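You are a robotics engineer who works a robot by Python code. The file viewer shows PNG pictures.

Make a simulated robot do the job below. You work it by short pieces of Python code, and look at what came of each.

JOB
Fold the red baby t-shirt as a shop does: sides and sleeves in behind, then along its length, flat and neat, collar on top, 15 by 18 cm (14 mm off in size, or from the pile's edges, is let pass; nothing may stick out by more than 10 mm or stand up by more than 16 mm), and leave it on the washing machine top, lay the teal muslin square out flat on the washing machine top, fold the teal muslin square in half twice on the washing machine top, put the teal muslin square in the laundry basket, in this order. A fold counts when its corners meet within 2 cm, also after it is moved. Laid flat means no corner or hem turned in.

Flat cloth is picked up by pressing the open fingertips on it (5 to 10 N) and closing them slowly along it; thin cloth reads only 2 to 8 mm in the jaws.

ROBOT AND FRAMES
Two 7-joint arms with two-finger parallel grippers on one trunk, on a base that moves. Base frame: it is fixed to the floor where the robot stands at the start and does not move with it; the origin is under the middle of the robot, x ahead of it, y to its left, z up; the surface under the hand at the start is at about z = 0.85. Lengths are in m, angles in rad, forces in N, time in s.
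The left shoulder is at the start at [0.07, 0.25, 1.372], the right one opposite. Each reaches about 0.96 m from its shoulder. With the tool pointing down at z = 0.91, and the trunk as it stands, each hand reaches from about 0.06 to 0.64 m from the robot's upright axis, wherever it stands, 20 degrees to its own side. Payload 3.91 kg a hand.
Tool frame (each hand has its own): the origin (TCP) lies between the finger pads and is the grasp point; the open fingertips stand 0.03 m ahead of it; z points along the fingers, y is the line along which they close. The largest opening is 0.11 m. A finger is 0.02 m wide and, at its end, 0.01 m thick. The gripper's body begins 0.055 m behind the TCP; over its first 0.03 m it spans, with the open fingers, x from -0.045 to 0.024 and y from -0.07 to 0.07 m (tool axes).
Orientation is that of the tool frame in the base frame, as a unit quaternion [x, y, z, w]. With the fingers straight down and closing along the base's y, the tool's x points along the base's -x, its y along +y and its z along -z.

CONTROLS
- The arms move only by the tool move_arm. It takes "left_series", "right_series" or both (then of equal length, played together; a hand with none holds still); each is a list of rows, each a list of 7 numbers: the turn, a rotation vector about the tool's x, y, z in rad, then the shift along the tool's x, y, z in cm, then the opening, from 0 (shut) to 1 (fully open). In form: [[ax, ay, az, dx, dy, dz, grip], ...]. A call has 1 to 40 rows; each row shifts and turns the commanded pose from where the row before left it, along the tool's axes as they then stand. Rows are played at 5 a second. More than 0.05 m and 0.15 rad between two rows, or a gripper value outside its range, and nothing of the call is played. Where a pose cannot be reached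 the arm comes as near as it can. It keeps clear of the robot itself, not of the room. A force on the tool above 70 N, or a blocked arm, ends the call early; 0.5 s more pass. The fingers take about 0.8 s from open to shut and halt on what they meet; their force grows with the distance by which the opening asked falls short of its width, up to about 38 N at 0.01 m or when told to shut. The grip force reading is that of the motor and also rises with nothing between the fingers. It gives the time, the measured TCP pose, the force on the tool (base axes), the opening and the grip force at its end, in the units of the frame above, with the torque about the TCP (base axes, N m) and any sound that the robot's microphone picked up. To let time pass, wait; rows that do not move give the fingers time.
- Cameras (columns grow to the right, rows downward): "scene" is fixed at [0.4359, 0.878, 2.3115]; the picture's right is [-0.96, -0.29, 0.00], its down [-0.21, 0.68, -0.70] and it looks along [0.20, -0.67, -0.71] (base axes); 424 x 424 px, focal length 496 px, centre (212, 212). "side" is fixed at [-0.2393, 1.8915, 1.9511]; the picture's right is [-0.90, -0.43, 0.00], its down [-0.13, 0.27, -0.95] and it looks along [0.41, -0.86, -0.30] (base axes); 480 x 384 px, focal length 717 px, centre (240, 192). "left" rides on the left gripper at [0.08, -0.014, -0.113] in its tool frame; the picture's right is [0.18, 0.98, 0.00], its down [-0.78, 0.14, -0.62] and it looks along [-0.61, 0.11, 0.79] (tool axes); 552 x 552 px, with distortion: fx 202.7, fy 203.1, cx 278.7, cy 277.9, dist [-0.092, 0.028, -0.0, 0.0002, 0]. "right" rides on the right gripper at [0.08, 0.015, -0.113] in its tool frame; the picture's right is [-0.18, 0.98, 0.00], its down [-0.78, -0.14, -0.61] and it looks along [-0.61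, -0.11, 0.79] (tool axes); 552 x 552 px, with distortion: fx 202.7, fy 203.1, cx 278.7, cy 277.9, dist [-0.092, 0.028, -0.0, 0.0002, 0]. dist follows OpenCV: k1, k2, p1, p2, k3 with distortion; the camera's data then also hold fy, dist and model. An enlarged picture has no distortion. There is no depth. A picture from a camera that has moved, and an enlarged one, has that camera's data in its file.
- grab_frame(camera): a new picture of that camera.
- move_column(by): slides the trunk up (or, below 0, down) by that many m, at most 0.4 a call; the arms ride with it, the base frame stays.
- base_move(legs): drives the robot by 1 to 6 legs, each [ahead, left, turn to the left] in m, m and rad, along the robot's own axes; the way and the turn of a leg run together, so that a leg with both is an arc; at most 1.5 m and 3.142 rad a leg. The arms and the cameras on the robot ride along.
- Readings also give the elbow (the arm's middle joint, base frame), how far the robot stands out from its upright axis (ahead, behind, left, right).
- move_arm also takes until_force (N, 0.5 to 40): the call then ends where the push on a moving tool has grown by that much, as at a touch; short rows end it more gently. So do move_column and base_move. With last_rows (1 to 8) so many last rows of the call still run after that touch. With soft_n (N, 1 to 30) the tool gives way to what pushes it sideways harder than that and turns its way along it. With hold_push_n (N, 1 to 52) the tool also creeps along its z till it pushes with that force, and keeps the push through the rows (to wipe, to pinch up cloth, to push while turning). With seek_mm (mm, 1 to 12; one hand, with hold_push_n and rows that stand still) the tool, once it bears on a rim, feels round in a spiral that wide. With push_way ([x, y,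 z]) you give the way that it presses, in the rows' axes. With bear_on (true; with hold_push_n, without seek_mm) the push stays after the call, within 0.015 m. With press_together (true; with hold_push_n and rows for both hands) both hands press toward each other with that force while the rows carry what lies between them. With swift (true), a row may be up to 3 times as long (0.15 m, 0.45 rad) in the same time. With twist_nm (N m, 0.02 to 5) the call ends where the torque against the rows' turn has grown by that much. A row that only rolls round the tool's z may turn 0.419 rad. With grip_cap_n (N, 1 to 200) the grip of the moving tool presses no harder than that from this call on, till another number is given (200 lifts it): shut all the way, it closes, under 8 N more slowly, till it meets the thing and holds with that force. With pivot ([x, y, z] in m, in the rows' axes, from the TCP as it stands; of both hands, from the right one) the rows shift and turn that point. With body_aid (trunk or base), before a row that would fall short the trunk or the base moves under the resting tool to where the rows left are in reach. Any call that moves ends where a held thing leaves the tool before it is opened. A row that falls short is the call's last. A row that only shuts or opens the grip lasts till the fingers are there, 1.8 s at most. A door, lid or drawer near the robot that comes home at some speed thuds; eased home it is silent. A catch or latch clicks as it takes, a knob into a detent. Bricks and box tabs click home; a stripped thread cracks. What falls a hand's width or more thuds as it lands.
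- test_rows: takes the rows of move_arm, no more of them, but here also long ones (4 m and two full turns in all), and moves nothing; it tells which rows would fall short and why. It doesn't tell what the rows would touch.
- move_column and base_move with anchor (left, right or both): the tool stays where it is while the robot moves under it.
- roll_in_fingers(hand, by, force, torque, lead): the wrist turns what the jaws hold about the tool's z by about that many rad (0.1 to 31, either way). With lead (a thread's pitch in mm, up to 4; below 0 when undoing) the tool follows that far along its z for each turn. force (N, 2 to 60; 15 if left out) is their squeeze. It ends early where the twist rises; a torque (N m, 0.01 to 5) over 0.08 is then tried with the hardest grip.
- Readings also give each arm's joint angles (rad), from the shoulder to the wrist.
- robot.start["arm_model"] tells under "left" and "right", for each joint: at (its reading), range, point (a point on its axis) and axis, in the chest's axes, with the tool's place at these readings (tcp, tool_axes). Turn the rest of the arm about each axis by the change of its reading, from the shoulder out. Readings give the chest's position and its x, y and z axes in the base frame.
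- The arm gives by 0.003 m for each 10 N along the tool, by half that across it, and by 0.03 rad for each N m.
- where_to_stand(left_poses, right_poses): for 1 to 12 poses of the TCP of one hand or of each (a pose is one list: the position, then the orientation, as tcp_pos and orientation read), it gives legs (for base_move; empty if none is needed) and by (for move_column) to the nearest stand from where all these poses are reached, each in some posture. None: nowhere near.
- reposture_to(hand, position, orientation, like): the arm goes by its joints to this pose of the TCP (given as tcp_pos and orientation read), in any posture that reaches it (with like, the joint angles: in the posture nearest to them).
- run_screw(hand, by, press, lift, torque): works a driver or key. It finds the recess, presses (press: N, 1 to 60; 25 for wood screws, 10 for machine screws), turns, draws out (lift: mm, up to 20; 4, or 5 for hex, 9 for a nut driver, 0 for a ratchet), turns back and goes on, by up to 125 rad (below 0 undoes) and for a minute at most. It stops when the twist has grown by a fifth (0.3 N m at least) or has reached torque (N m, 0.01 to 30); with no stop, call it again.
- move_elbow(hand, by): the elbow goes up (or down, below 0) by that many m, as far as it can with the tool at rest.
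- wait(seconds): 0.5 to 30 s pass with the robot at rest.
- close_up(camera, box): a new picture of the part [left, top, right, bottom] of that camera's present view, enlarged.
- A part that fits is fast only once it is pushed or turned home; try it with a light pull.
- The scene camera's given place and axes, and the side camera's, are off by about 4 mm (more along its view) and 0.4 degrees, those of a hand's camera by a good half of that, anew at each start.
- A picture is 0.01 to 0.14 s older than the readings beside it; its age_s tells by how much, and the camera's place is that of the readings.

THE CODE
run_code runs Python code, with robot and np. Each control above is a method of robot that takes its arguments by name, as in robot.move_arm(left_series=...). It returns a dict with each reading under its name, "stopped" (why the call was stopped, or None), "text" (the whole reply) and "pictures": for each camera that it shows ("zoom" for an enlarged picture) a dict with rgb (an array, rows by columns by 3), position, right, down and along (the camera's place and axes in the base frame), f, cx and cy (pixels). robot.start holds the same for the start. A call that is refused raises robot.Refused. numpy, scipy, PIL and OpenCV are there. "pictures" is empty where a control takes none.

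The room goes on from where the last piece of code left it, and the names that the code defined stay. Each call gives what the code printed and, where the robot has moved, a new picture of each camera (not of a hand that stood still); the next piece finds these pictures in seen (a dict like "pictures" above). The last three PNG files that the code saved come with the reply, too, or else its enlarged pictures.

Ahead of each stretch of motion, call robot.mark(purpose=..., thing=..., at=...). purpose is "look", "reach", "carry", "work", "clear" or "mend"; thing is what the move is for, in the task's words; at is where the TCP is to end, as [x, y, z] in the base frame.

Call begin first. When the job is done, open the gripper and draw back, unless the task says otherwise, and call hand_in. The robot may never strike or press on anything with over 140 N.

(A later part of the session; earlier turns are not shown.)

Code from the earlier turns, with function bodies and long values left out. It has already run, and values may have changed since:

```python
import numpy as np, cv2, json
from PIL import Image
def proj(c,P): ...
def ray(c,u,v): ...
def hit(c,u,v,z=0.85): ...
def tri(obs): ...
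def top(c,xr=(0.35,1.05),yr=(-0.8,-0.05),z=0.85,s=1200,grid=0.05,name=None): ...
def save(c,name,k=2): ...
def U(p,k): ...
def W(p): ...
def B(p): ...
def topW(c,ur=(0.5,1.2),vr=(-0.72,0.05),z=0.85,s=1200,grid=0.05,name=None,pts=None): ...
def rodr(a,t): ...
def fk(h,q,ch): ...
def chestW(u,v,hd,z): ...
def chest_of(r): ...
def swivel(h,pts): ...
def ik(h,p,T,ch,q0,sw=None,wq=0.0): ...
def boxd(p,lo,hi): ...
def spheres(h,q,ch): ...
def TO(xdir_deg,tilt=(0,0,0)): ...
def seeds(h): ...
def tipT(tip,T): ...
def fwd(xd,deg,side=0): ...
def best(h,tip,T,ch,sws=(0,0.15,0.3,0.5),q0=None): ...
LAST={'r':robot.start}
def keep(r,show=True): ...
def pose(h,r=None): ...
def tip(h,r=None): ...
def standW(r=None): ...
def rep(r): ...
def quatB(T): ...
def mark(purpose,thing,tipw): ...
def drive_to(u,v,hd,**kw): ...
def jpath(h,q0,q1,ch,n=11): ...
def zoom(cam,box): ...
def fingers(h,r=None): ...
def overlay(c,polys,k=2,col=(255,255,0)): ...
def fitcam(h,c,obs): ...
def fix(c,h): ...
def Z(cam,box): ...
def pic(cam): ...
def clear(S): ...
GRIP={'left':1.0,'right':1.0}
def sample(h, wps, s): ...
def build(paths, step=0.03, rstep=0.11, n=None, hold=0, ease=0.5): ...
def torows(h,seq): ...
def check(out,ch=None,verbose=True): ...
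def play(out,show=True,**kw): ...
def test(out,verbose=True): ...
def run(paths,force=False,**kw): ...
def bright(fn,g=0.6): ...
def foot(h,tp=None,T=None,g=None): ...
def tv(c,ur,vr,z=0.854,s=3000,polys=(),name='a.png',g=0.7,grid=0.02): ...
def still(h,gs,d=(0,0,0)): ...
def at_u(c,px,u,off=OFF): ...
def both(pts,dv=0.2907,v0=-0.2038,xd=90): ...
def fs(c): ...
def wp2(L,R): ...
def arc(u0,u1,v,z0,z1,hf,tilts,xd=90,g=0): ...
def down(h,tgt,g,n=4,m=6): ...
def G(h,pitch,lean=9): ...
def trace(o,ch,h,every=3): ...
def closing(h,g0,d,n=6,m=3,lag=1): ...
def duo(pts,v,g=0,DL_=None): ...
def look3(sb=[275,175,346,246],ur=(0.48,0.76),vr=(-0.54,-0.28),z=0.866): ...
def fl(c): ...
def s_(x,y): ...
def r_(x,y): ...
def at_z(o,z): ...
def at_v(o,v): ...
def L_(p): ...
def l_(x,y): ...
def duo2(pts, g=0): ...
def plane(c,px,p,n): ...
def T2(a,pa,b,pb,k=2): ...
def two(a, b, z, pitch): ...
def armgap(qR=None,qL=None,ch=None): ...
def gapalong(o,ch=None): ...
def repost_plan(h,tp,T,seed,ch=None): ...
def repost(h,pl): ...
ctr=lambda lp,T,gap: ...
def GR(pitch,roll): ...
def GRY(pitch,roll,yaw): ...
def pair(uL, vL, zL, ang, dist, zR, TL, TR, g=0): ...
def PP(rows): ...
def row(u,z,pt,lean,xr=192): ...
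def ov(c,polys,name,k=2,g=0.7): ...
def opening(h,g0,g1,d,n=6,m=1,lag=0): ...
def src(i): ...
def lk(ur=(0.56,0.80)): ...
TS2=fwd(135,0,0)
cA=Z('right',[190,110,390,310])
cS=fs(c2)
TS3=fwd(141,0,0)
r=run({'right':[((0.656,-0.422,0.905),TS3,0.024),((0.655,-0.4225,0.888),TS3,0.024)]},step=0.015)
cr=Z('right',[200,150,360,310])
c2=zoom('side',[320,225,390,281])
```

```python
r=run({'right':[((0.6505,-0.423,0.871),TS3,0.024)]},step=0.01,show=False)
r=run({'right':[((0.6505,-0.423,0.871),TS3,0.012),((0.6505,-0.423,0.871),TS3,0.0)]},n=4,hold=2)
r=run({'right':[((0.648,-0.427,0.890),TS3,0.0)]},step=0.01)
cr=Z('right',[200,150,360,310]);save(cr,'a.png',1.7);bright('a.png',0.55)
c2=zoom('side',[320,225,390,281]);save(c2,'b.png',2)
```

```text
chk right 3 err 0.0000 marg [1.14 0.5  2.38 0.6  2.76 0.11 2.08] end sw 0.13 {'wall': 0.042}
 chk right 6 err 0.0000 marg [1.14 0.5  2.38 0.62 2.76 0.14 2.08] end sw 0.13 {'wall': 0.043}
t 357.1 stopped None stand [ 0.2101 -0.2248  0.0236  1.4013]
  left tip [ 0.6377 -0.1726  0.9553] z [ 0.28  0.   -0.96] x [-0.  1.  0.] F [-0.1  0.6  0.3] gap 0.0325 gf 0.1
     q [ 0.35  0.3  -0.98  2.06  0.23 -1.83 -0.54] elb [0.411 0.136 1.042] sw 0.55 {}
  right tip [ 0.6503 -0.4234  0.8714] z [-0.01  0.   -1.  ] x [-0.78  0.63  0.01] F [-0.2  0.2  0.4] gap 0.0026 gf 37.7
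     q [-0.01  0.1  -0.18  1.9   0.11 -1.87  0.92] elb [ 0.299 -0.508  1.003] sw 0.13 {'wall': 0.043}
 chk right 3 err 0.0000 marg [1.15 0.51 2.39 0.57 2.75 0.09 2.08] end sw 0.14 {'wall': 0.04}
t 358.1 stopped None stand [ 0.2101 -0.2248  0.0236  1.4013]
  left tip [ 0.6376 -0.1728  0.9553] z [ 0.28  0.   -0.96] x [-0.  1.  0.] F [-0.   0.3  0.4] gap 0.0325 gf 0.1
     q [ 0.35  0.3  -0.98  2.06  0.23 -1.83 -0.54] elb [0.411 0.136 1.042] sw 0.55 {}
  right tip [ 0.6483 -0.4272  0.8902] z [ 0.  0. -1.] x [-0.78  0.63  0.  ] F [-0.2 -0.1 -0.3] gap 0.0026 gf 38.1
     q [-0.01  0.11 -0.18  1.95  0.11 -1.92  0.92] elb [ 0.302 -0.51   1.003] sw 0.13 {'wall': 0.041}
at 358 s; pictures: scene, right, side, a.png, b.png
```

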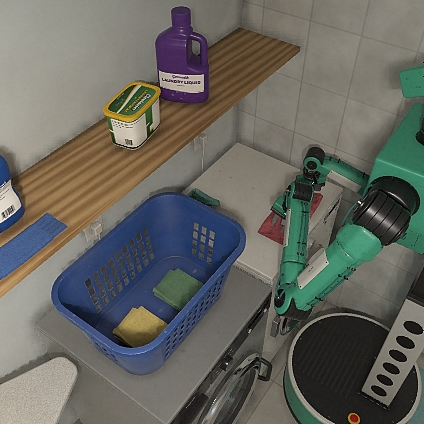

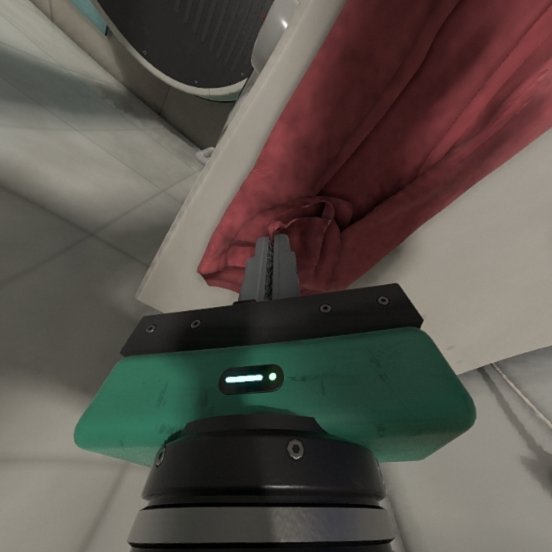

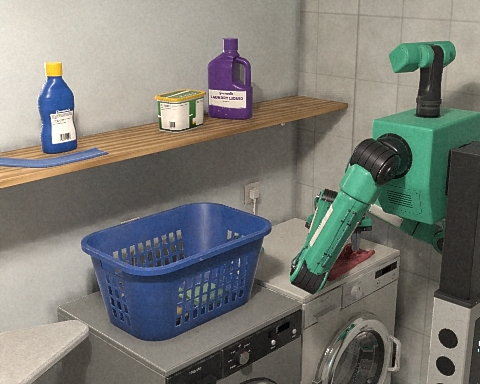

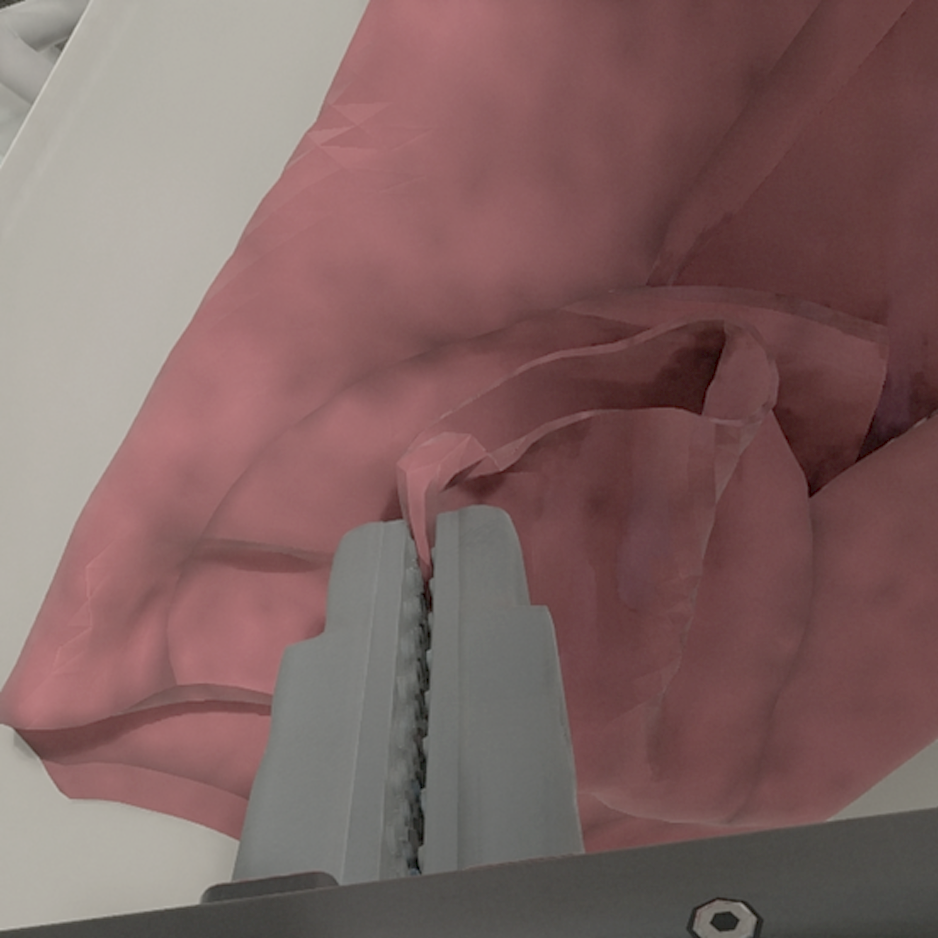

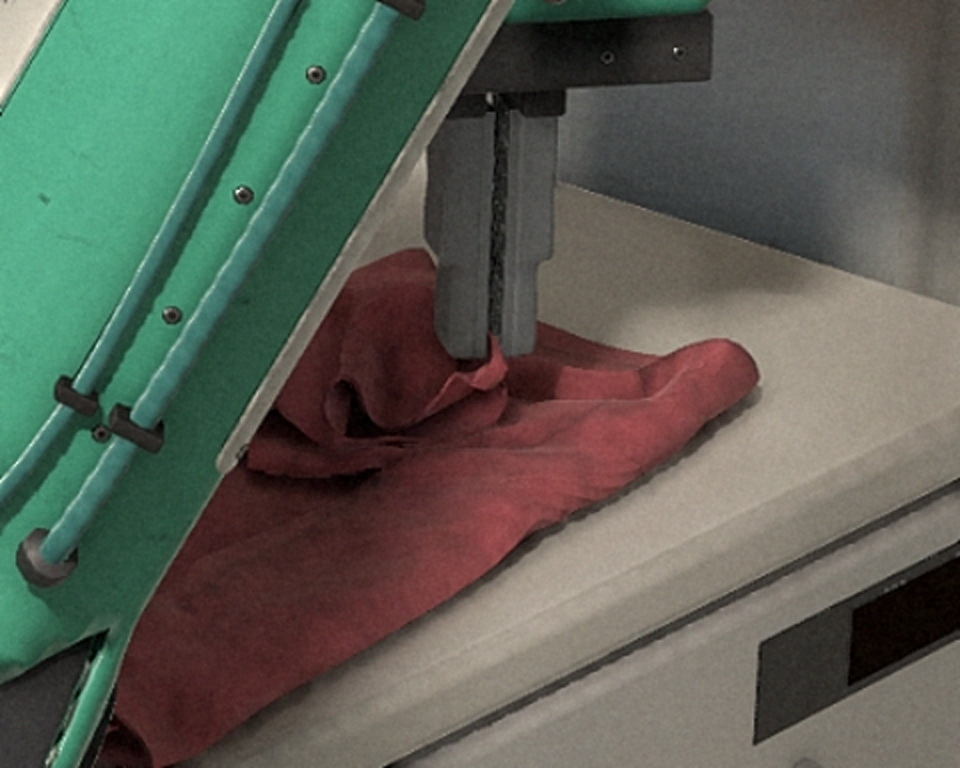

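```python
TS4=fwd(135,6,6)
r=run({'right':[((0.638,-0.441,0.888),fwd(138,3,3),0.0),((0.630,-0.451,0.881),TS4,0.0)]},step=0.008)
cr=Z('right',[200,130,380,310]);save(cr,'a.png',1.7);bright('a.png',0.55)
c2=zoom('side',[320,225,390,281]);save(c2,'b.png',2)
tv(pic('right'),(0.56,0.78),(-0.56,-0.28),z=0.868,name='c.png',g=0.55);
```

```text
chk right 5 err 0.0000 marg [1.02 0.51 2.41 0.49 2.66 0.11 2.08] end sw 0.14 {'wall': 0.037}
t 360.0 stopped None stand [ 0.2101 -0.2248  0.0236  1.4013]
  left tip [ 0.6379 -0.1727  0.9552] z [ 0.28  0.   -0.96] x [-0.  1.  0.] F [-0.1  0.5  0.6] gap 0.0325 gf 0.0
     q [ 0.35  0.3  -0.98  2.06  0.23 -1.83 -0.54] elb [0.411 0.136 1.042] sw 0.55 {}
  right tip [ 0.6303 -0.4511  0.8807] z [ 0.1   0.1  -0.99] x [-0.71  0.71 -0.  ] F [ 0.1  0.  -0.1] gap 0.0026 gf 38.3
     q [-0.14  0.11 -0.05  2.03  0.19 -1.77  0.93] elb [ 0.25  -0.514  1.005] sw 0.14 {'wall': 0.037}
at 360 s; pictures: scene, right, side, a.png, b.png, c.png
```

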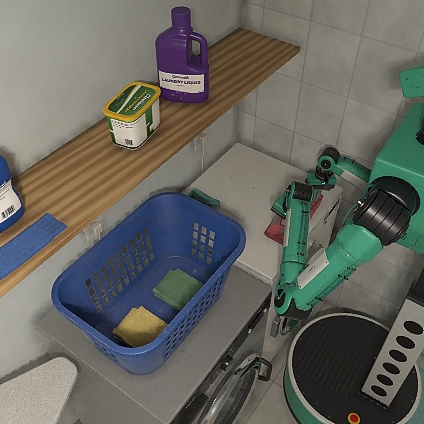

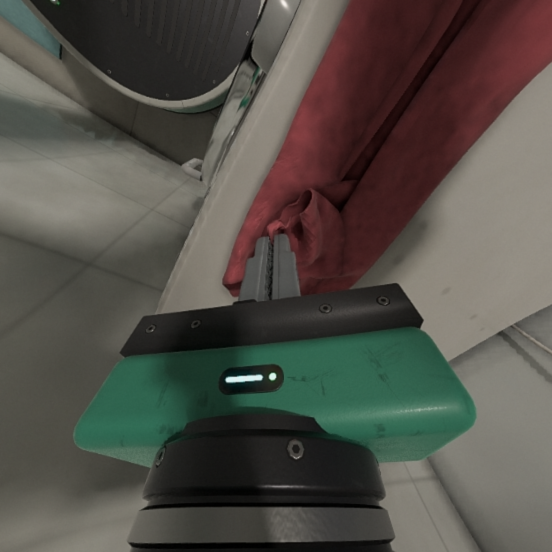

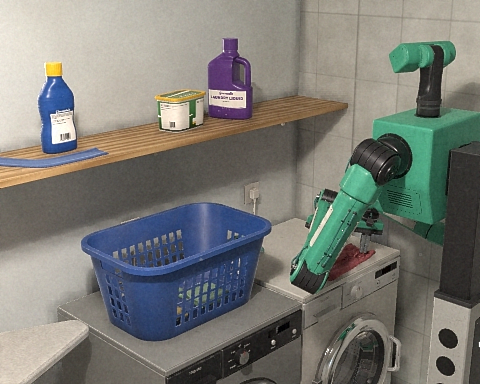

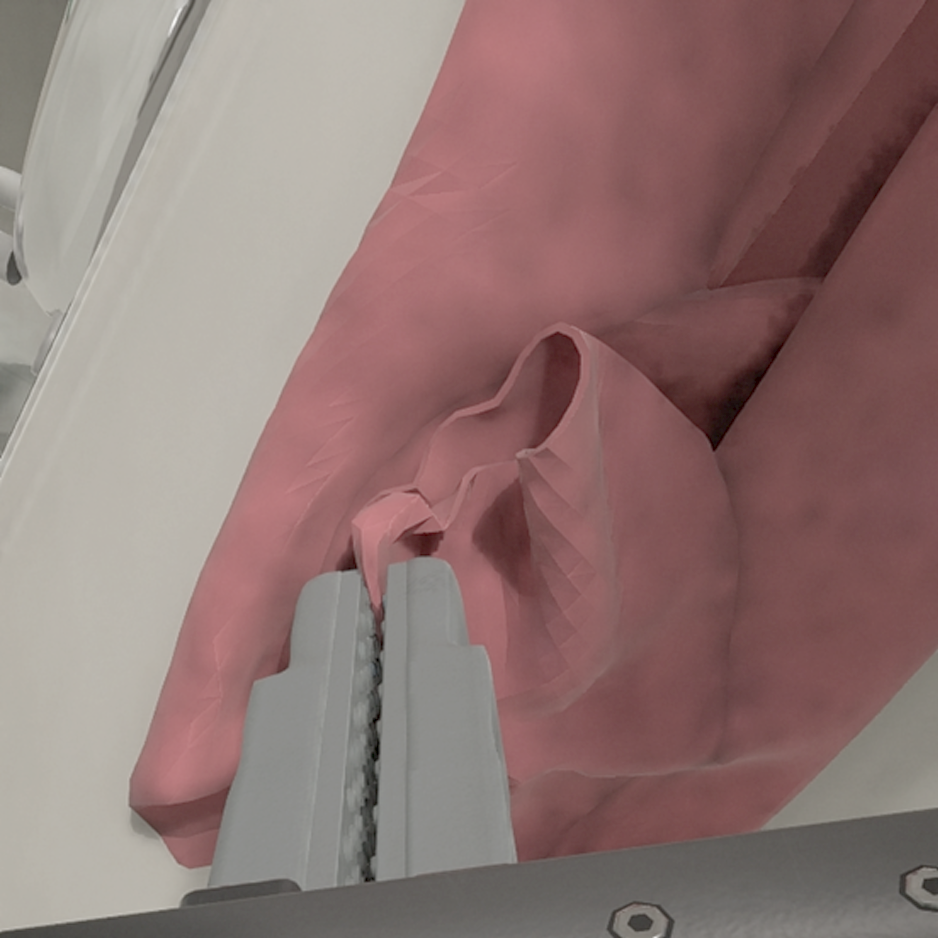

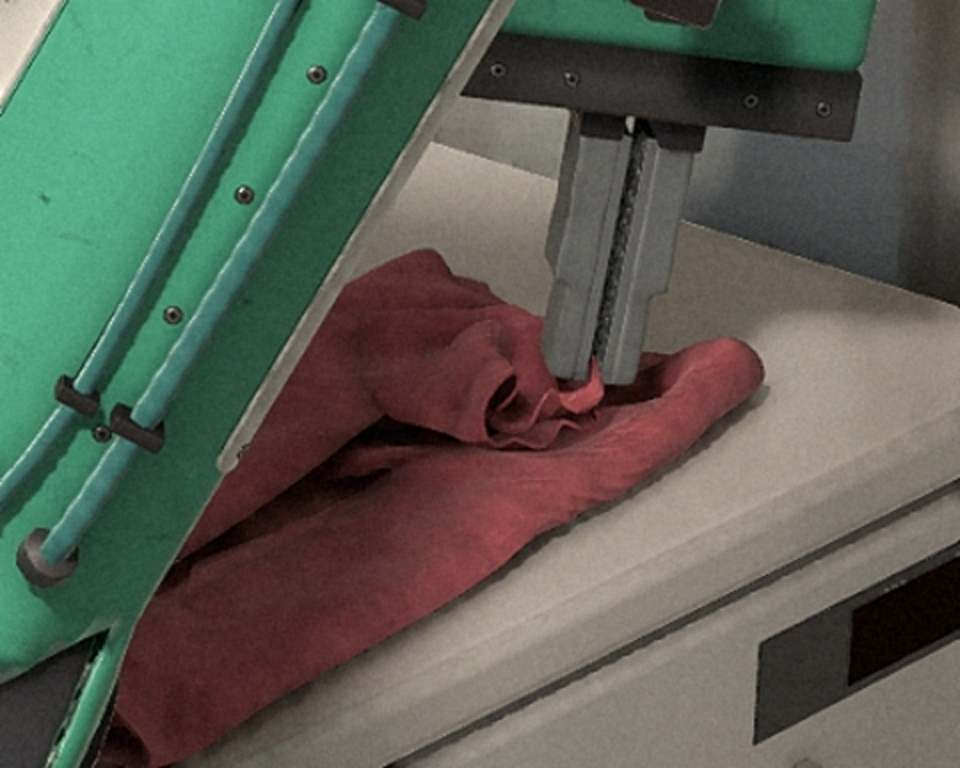

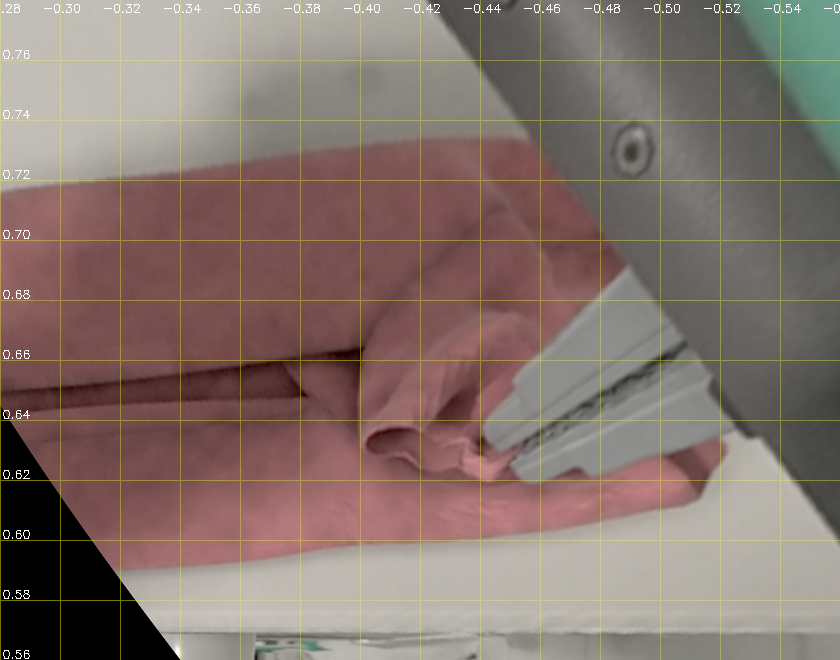

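```python
r=run({'right':[((0.640,-0.438,0.889),fwd(139,2,2),0.0),((0.651,-0.423,0.886),fwd(143,0,0),0.0)]},step=0.008)
cr=Z('right',[200,130,380,310]);save(cr,'a.png',1.7);bright('a.png',0.55)
c2=zoom('side',[320,225,390,281]);save(c2,'b.png',2)
a=tv(fl(pic('left')),(0.56,0.78),(-0.30,-0.16),z=0.862,name='c.png');b=tv(pic('right'),(0.56,0.78),(-0.56,-0.20),z=0.866,name='c.png',g=0.55);Image.fromarray(np.hstack([a,b])).save('c.png')
```

```text
chk right 6 err 0.0000 marg [1.04 0.51 2.38 0.5  2.68 0.1  2.07] end sw 0.14 {'wall': 0.036}
t 362.1 stopped None stand [ 0.2101 -0.2248  0.0236  1.4014]
  left tip [ 0.6378 -0.1727  0.9553] z [ 0.28  0.   -0.96] x [-0.  1.  0.] F [-0.1  0.5  0.4] gap 0.0325 gf 0.0
     q [ 0.35  0.3  -0.98  2.06  0.23 -1.83 -0.54] elb [0.411 0.136 1.042] sw 0.55 {}
  right tip [ 0.6514 -0.4228  0.8857] z [ 0.  0. -1.] x [-0.8  0.6  0. ] F [-0.3 -0.   0. ] gap 0.0026 gf 37.8
     q [-0.    0.11 -0.19  1.93  0.12 -1.9   0.9 ] elb [ 0.303 -0.51   1.004] sw 0.14 {'wall': 0.04}
at 362 s; pictures: scene, right, side, a.png, b.png, c.png
```

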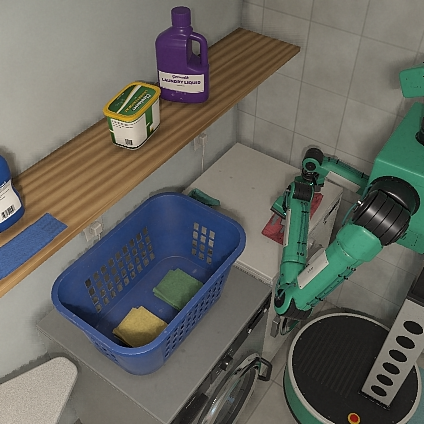

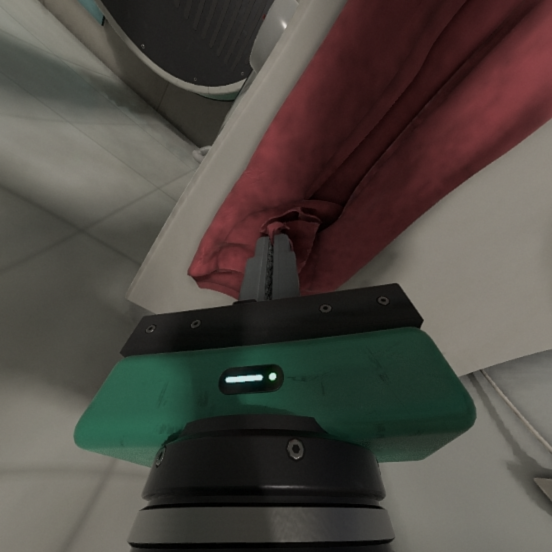

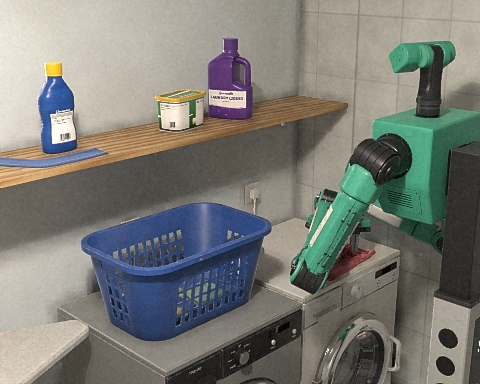

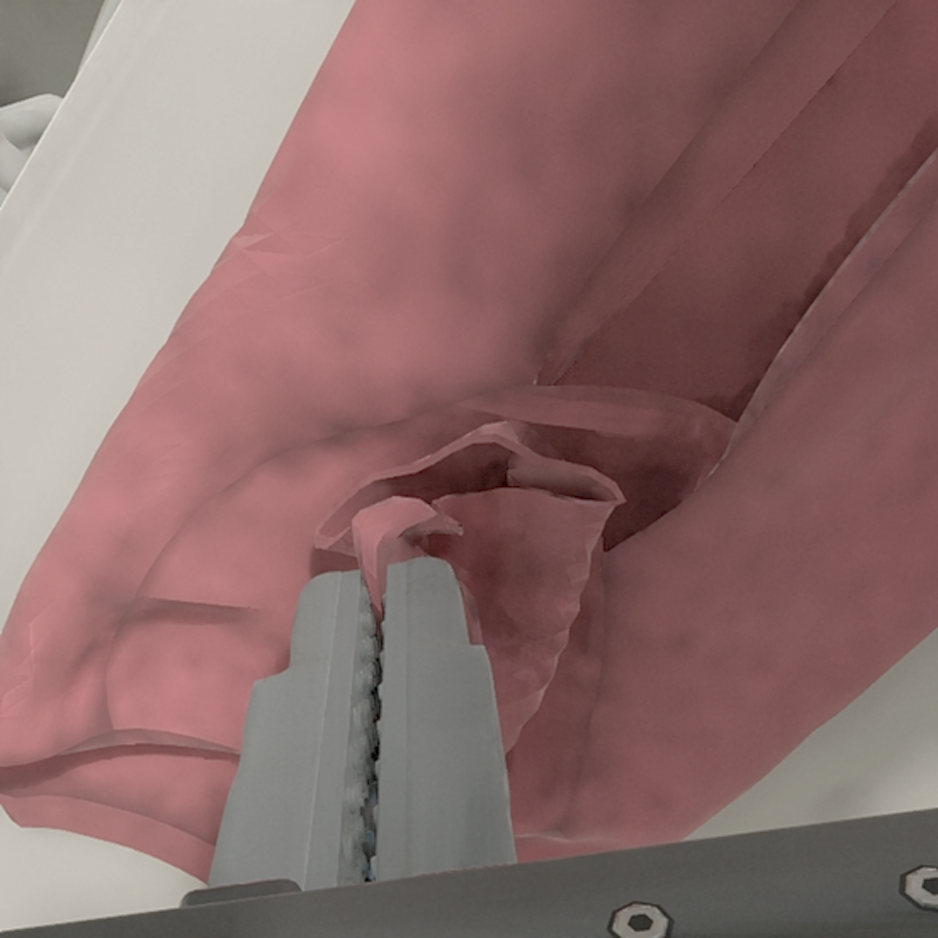

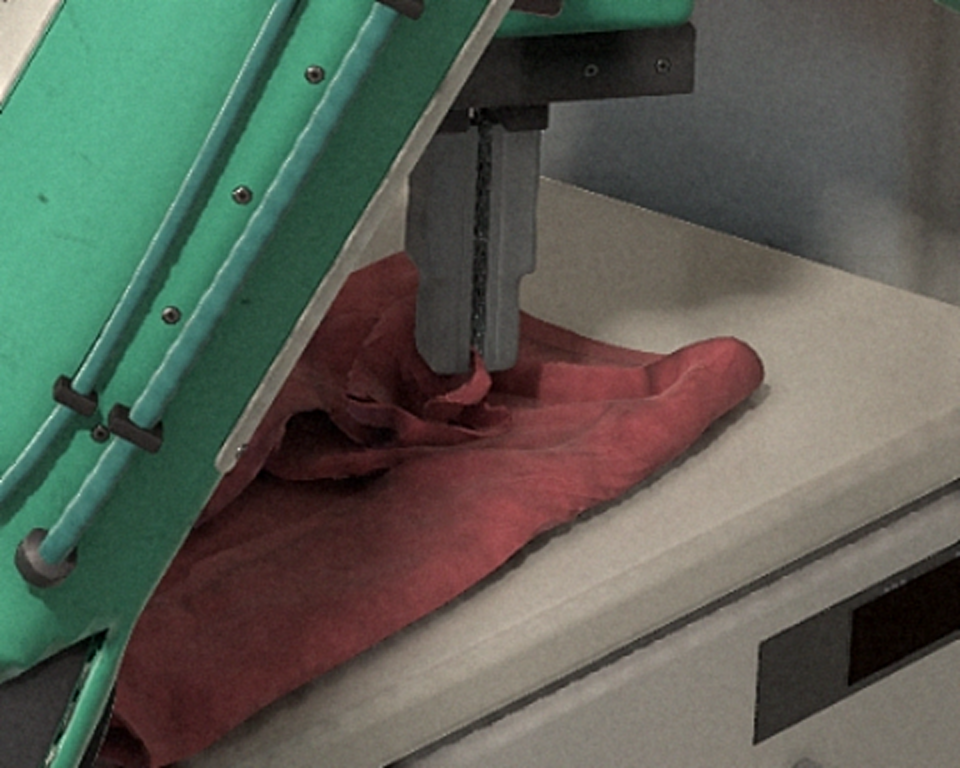

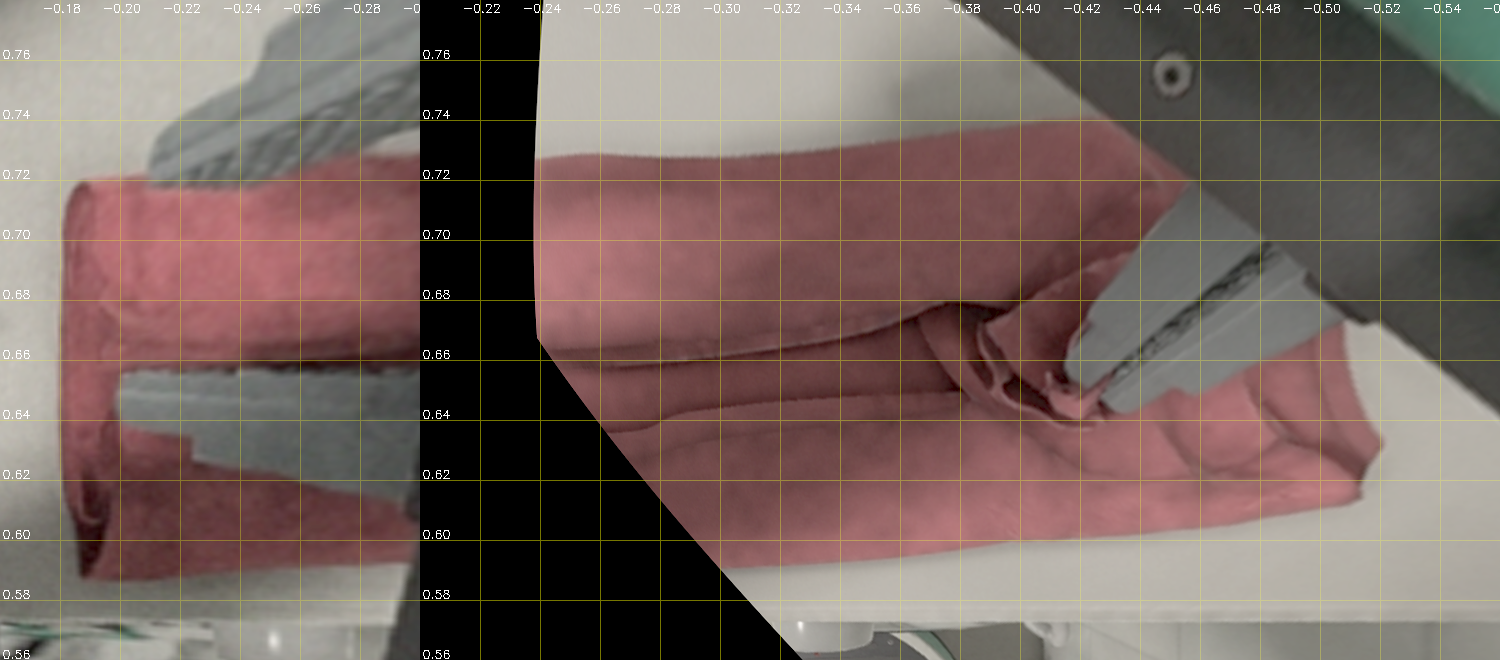

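```python
TT=fwd(143,0,0)
r=run({'right':[((0.649,-0.425,0.881),TT,0.003),((0.647,-0.427,0.884),TT,0.022),((0.648,-0.428,0.902),TT,0.026),((0.660,-0.425,0.925),fwd(130,6),0.03)]},step=0.008)
cA=Z('right',[190,110,390,310]);save(cA,'a.png',2);bright('a.png',0.55)
c2=zoom('side',[320,225,390,281]);save(c2,'b.png',2);cS=fs(c2)
a=tv(fl(pic('left')),(0.56,0.78),(-0.30,-0.16),z=0.862,name='c.png');b=tv(pic('right'),(0.56,0.78),(-0.56,-0.20),z=0.868,name='c.png',g=0.55);Image.fromarray(np.hstack([a,b])).save('c.png')
```

```text
chk right 9 err 0.0000 marg [1.14 0.45 2.38 0.48 2.74 0.06 1.95] end sw 0.06 {'wall': 0.037}
t 364.3 stopped None stand [ 0.2101 -0.2248  0.0236  1.4014]
  left tip [ 0.6376 -0.1726  0.9553] z [ 0.28  0.   -0.96] x [-0.  1.  0.] F [0.2 0.5 0.3] gap 0.0325 gf 0.0
     q [ 0.35  0.3  -0.98  2.06  0.23 -1.83 -0.54] elb [0.411 0.136 1.042] sw 0.55 {}
  right tip [ 0.6593 -0.4251  0.9252] z [ 0.11 -0.   -0.99] x [-0.64  0.76 -0.07] F [-0.1 -0.3 -0.7] gap 0.0299 gf 0.2
     q [-0.02  0.05 -0.14  2.05  0.03 -1.92  1.05] elb [ 0.297 -0.489  1.002] sw 0.06 {'wall': 0.062}
at 364 s; pictures: scene, right, side, a.png, b.png, c.png
```

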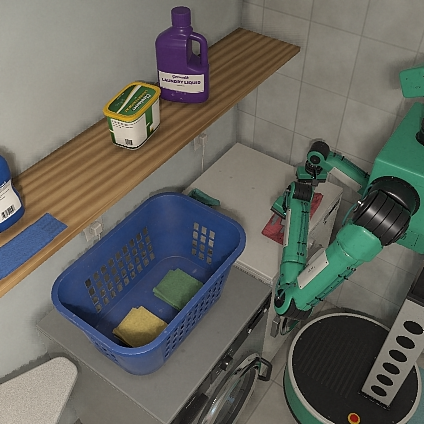

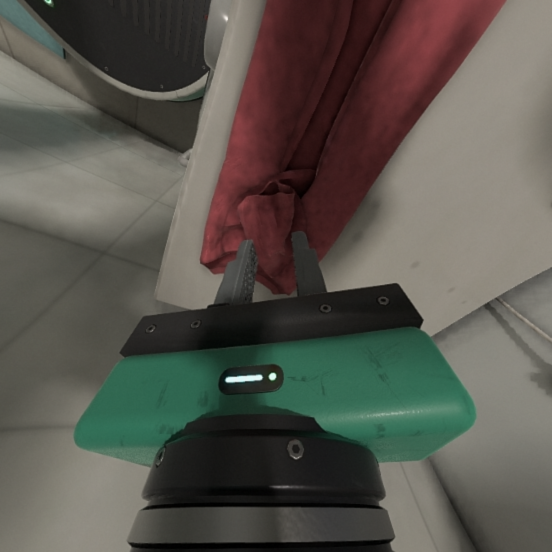

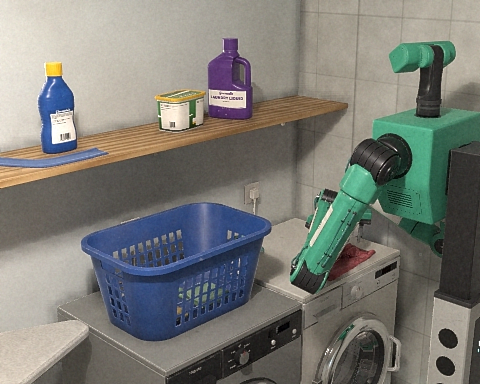

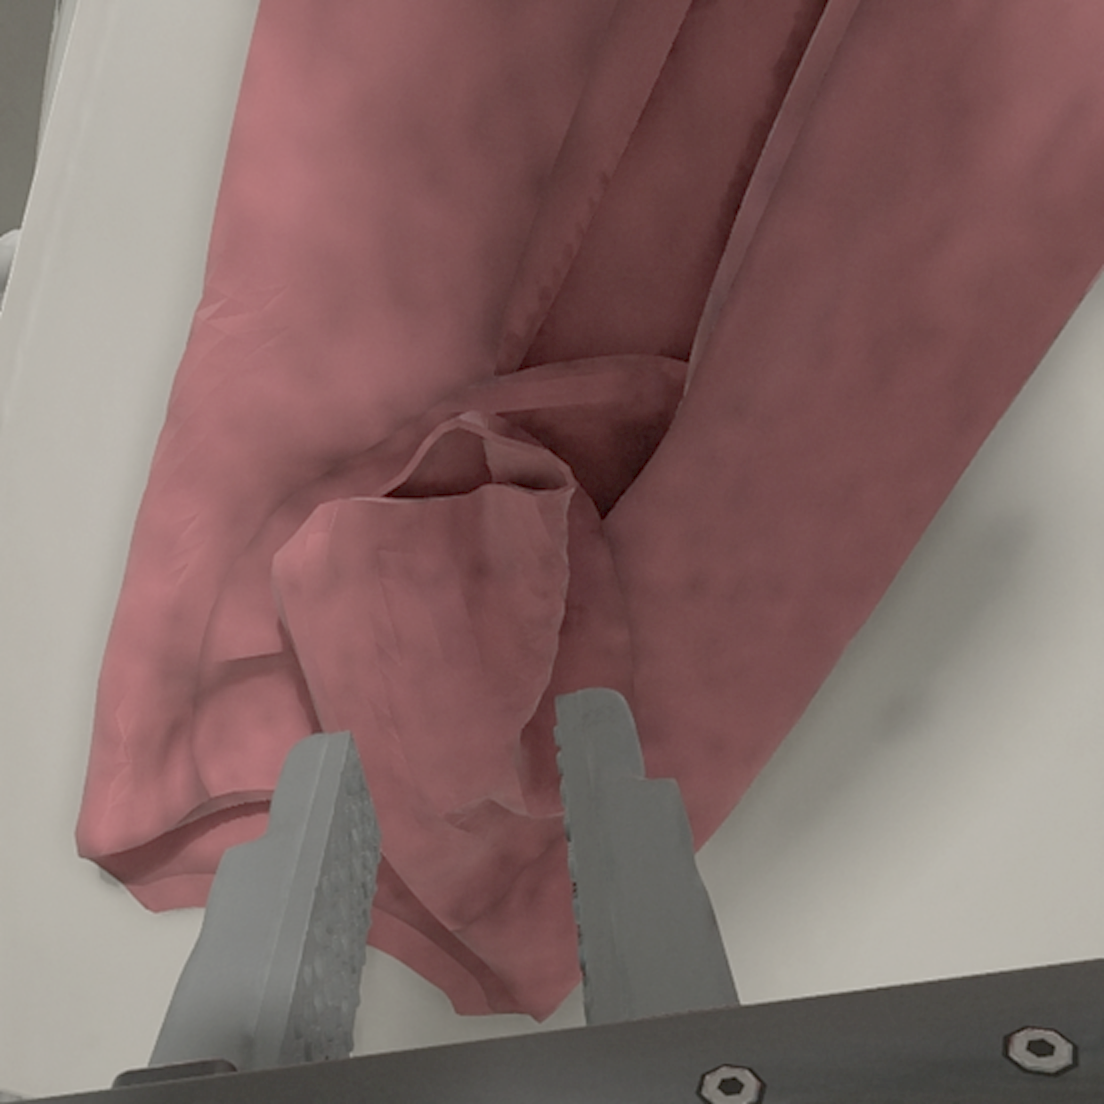

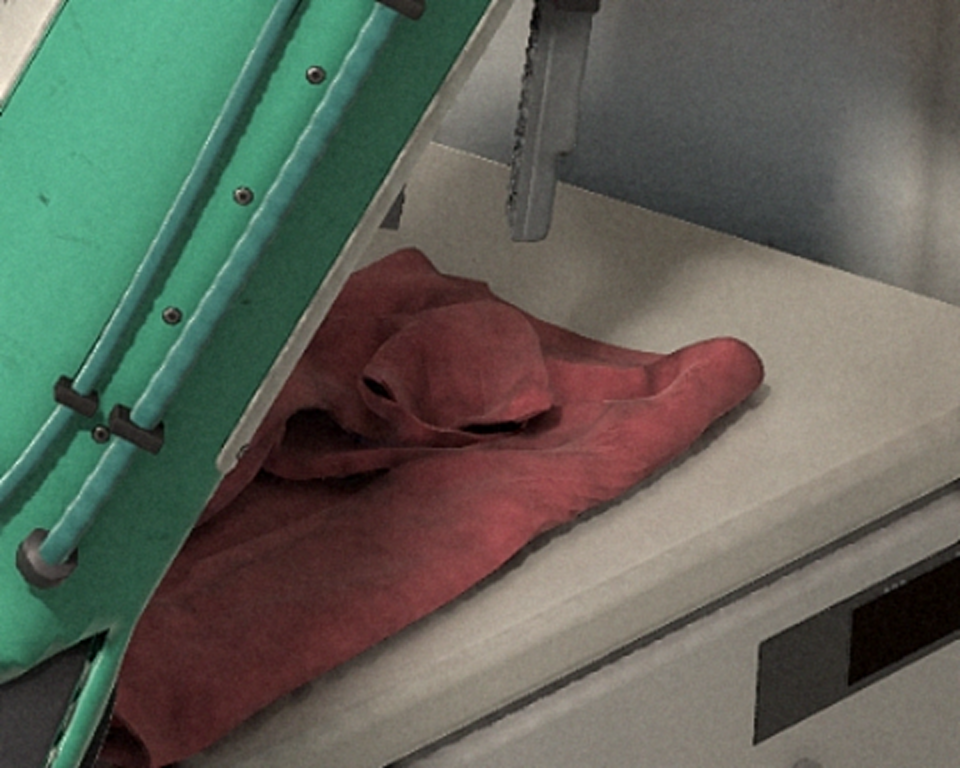

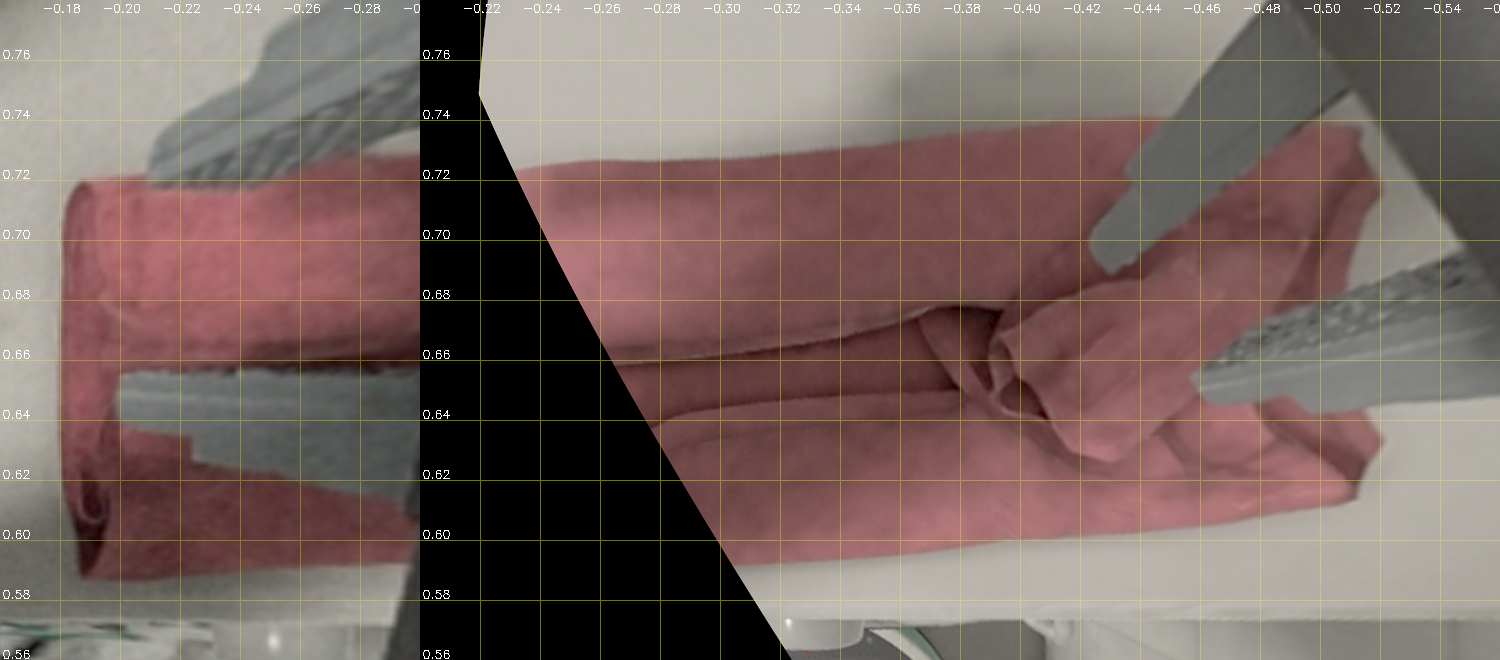

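```python
pR,TR_,gR=two((0.639,-0.426),(0.692,-0.393),0.893,-0.8)
pL,TL_,gL=two((0.622,-0.238),(0.678,-0.236),0.885,0)
paths={'left':[(L_((0.648,-0.215,0.915)),fwd(90,5),0.04),(L_(pL),TL_,gL)],
       'right':[((0.664,-0.413,0.908),fwd(124,1),gR),(pR,TR_,gR)]}
o=build(paths,step=0.02);print(check(o),test(o));print(gapalong(o),gR,gL)
```

```text
chk left 7 err 0.0000 marg [1.51 0.48 1.59 0.5  2.5  0.17 2.44] end sw 0.43 {}
 chk right 7 err 0.0000 marg [1.15 0.38 2.43 0.49 2.84 0.06 1.85] end sw -0.02 {'wall': 0.066}
  test: every row is in reach
True True
[0.092 0.077 0.06  0.045 0.029 0.018 0.011] 0.0524339651151518 0.04603570290448765
at 364 s; pictures: scene, side
```

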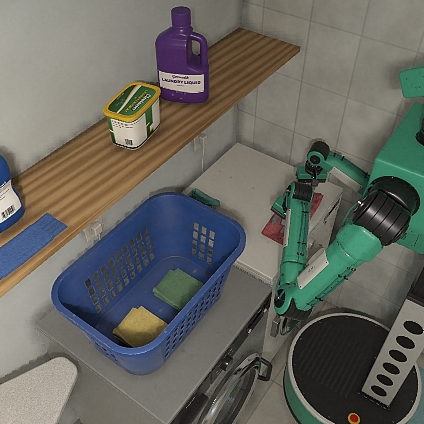

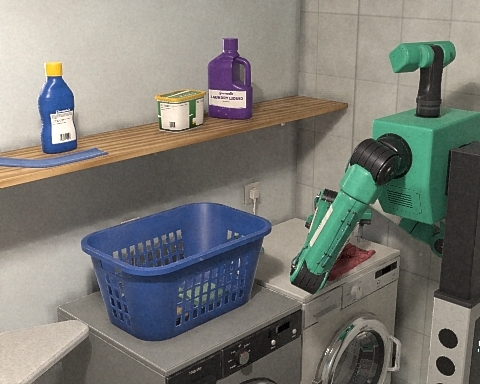

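```python
r=run({'right':[((0.664,-0.413,0.908),fwd(124,1),gR),(pR,TR_,gR),(np.r_[pR[:2],0.8655],TR_,gR)]},step=0.015,show=False)
cr=Z('right',[190,130,390,330]);save(cr,'a.png',1.5);bright('a.png',0.55)
r=play({'right':still('right',[gR]*6)},hold_push_n=5)
e=np.array([0.849,0.529,0])
r=play({'right':opening('right',gR,gR+0.020,e*0.008,n=5)},hold_push_n=5)
cr=Z('right',[190,130,390,330]);save(cr,'b.png',1.7);bright('b.png',0.55)
a=tv(fl(pic('left')),(0.56,0.78),(-0.30,-0.16),z=0.862,name='c.png');b=tv(pic('right'),(0.56,0.78),(-0.56,-0.20),z=0.864,name='c.png',g=0.55);Image.fromarray(np.hstack([a,b])).save('c.png')
```

```text
chk right 6 err 0.0000 marg [1.16 0.38 2.43 0.51 2.84 0.06 1.84] end sw -0.02 {}
t 367.5 stopped None stand [ 0.2101 -0.2248  0.0236  1.4019]
  left tip [ 0.6375 -0.1724  0.9553] z [ 0.28 -0.   -0.96] x [-0.  1. -0.] F [-0.   0.6  0.4] gap 0.0325 gf 0.1
     q [ 0.35  0.3  -0.98  2.06  0.23 -1.82 -0.54] elb [0.411 0.136 1.043] sw 0.55 {}
  right tip [ 0.6659 -0.409   0.8629] z [-0.01  0.   -1.  ] x [-0.53  0.85  0.01] F [-0.1  0.1  4.3] gap 0.0528 gf 0.0
     q [ 0.01 -0.01 -0.13  1.83 -0.   -1.86  1.16] elb [ 0.309 -0.465  1.003] sw -0.01 {}
t 368.9 stopped None stand [ 0.2101 -0.2248  0.0236  1.4019]
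  left tip [ 0.6375 -0.1726  0.9555] z [ 0.28 -0.   -0.96] x [-0.  1. -0.] F [0.2 0.7 0.4] gap 0.0325 gf 0.0
     q [ 0.35  0.3  -0.98  2.06  0.23 -1.82 -0.54] elb [0.411 0.136 1.043] sw 0.55 {}
  right tip [ 0.6724 -0.4049  0.862 ] z [-0.02 -0.   -1.  ] x [-0.53  0.85  0.01] F [-1.1 -0.9  4.1] gap 0.0722 gf 0.1
     q [ 0.03 -0.02 -0.13  1.81 -0.01 -1.86  1.17] elb [ 0.317 -0.461  1.003] sw -0.01 {}
at 369 s; pictures: scene, right, side, a.png, b.png, c.png
```

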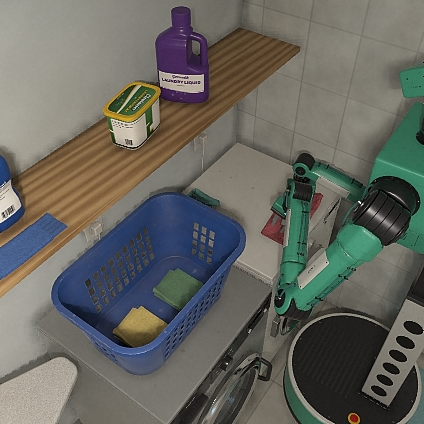

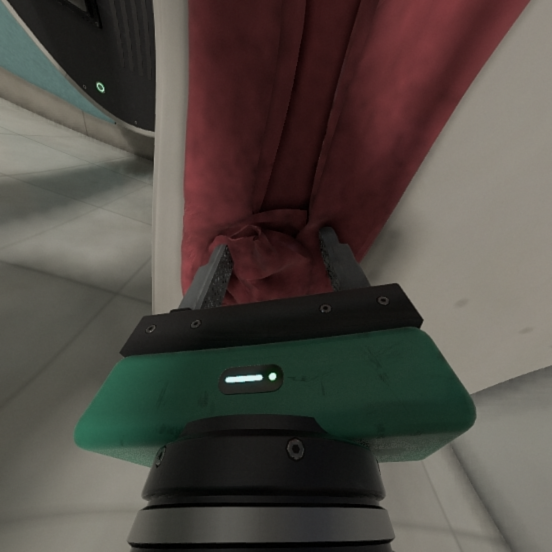

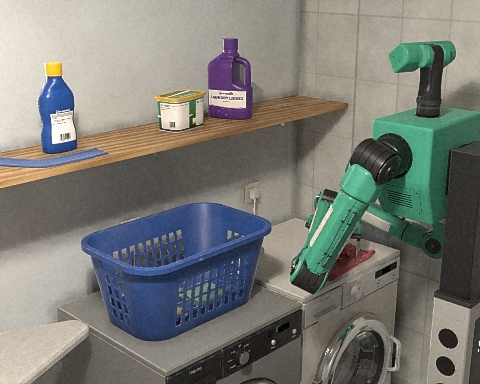

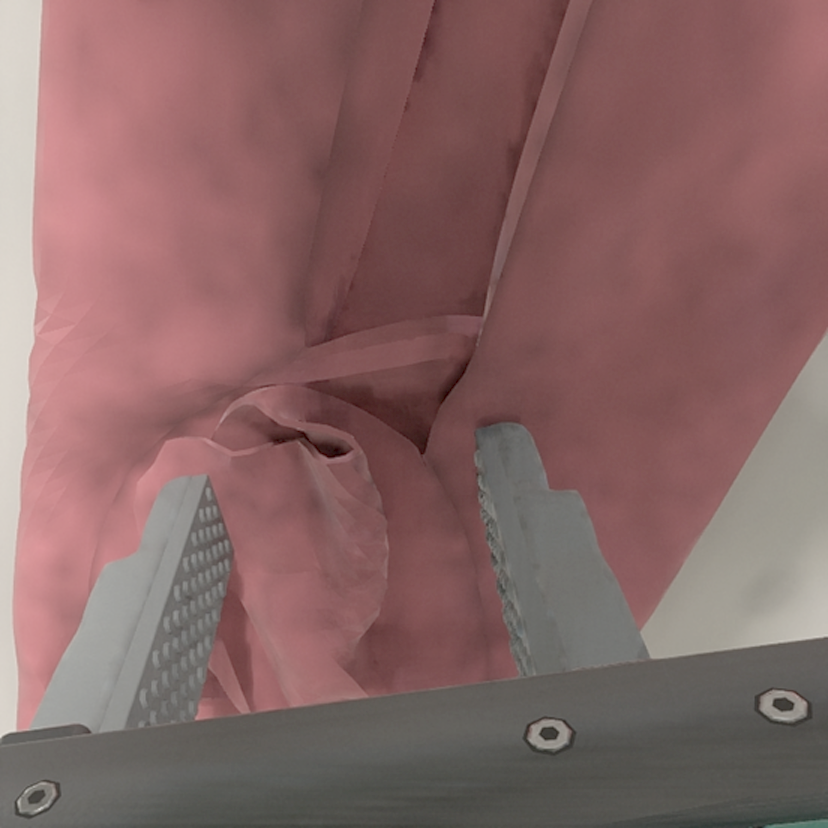

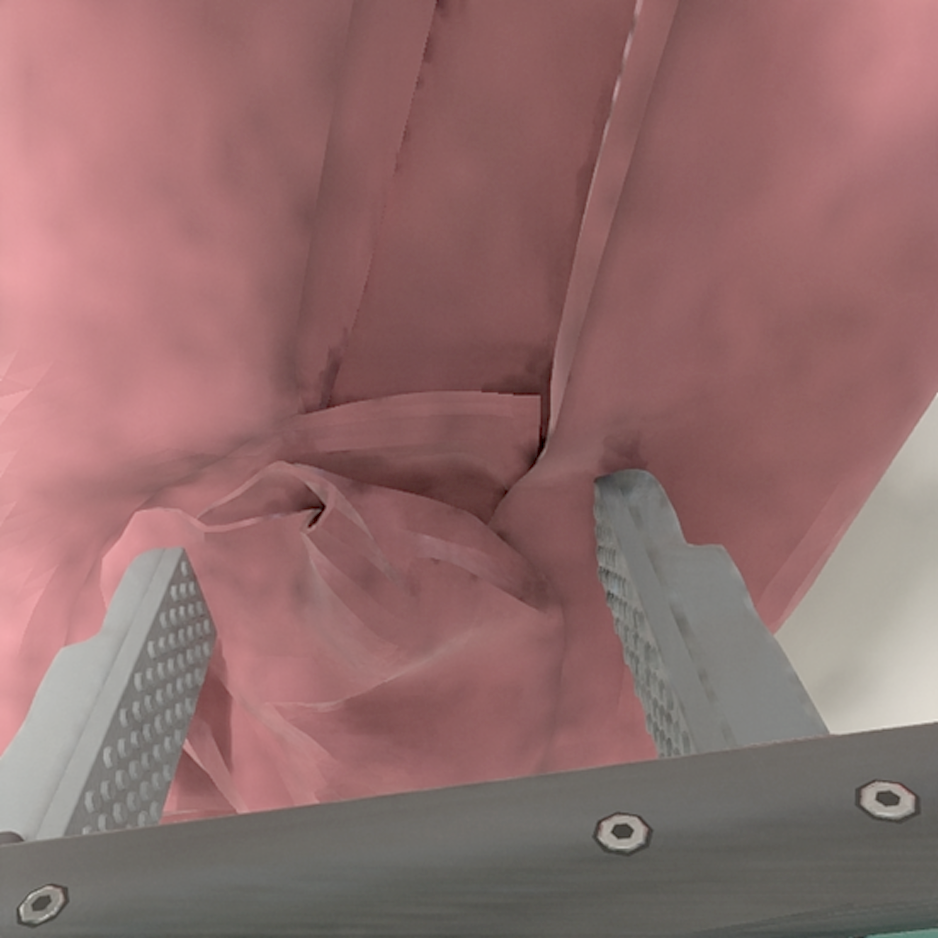

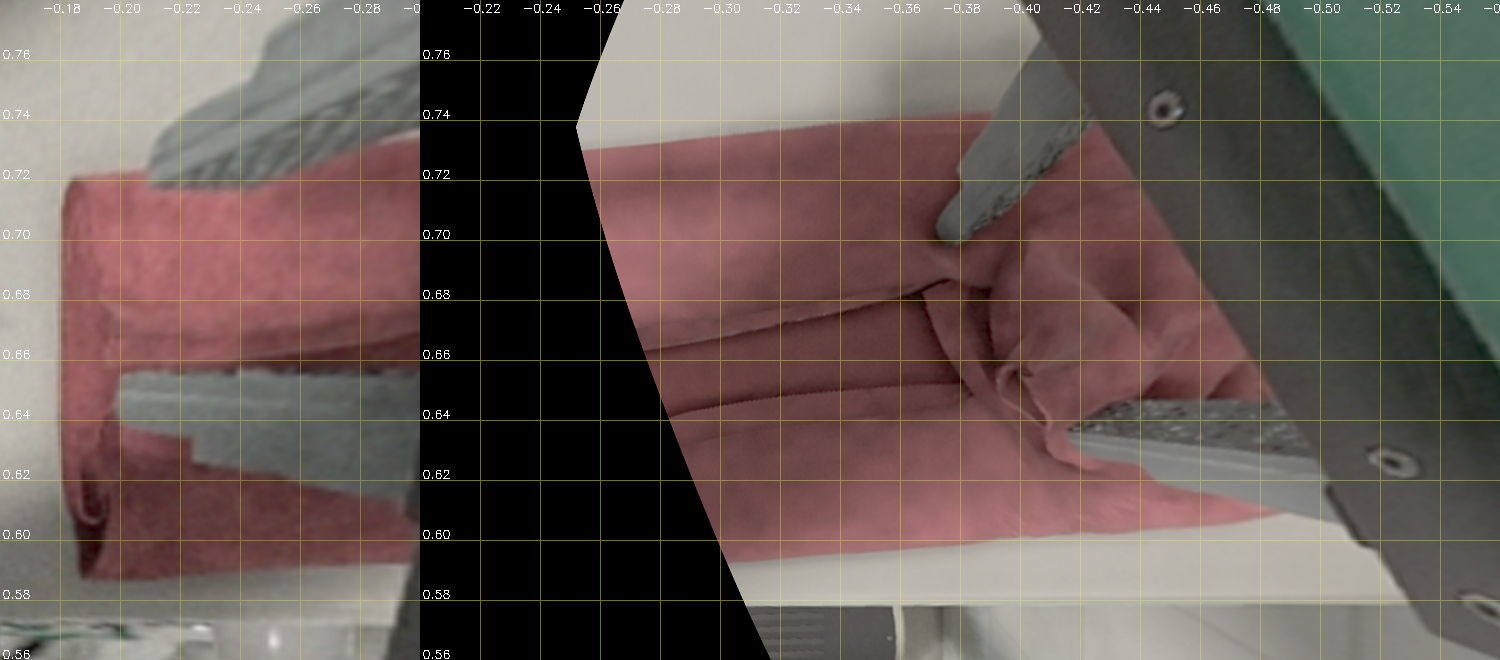

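```python
print(LAST['r']['t'], tip('left'), tip('right'), GRIP)
cr=Z('right',[200,180,360,340]);save(cr,'a.png',2);bright('a.png',0.55)
c2=zoom('side',[320,225,390,281]);save(c2,'b.png',2)
```

```text
368.9 [ 0.6375 -0.1726  0.9555] [ 0.6724 -0.4049  0.862 ] {'left': 0.2909090909090909, 'right': 0.6584905919559254}
at 369 s; pictures: a.png, b.png
```

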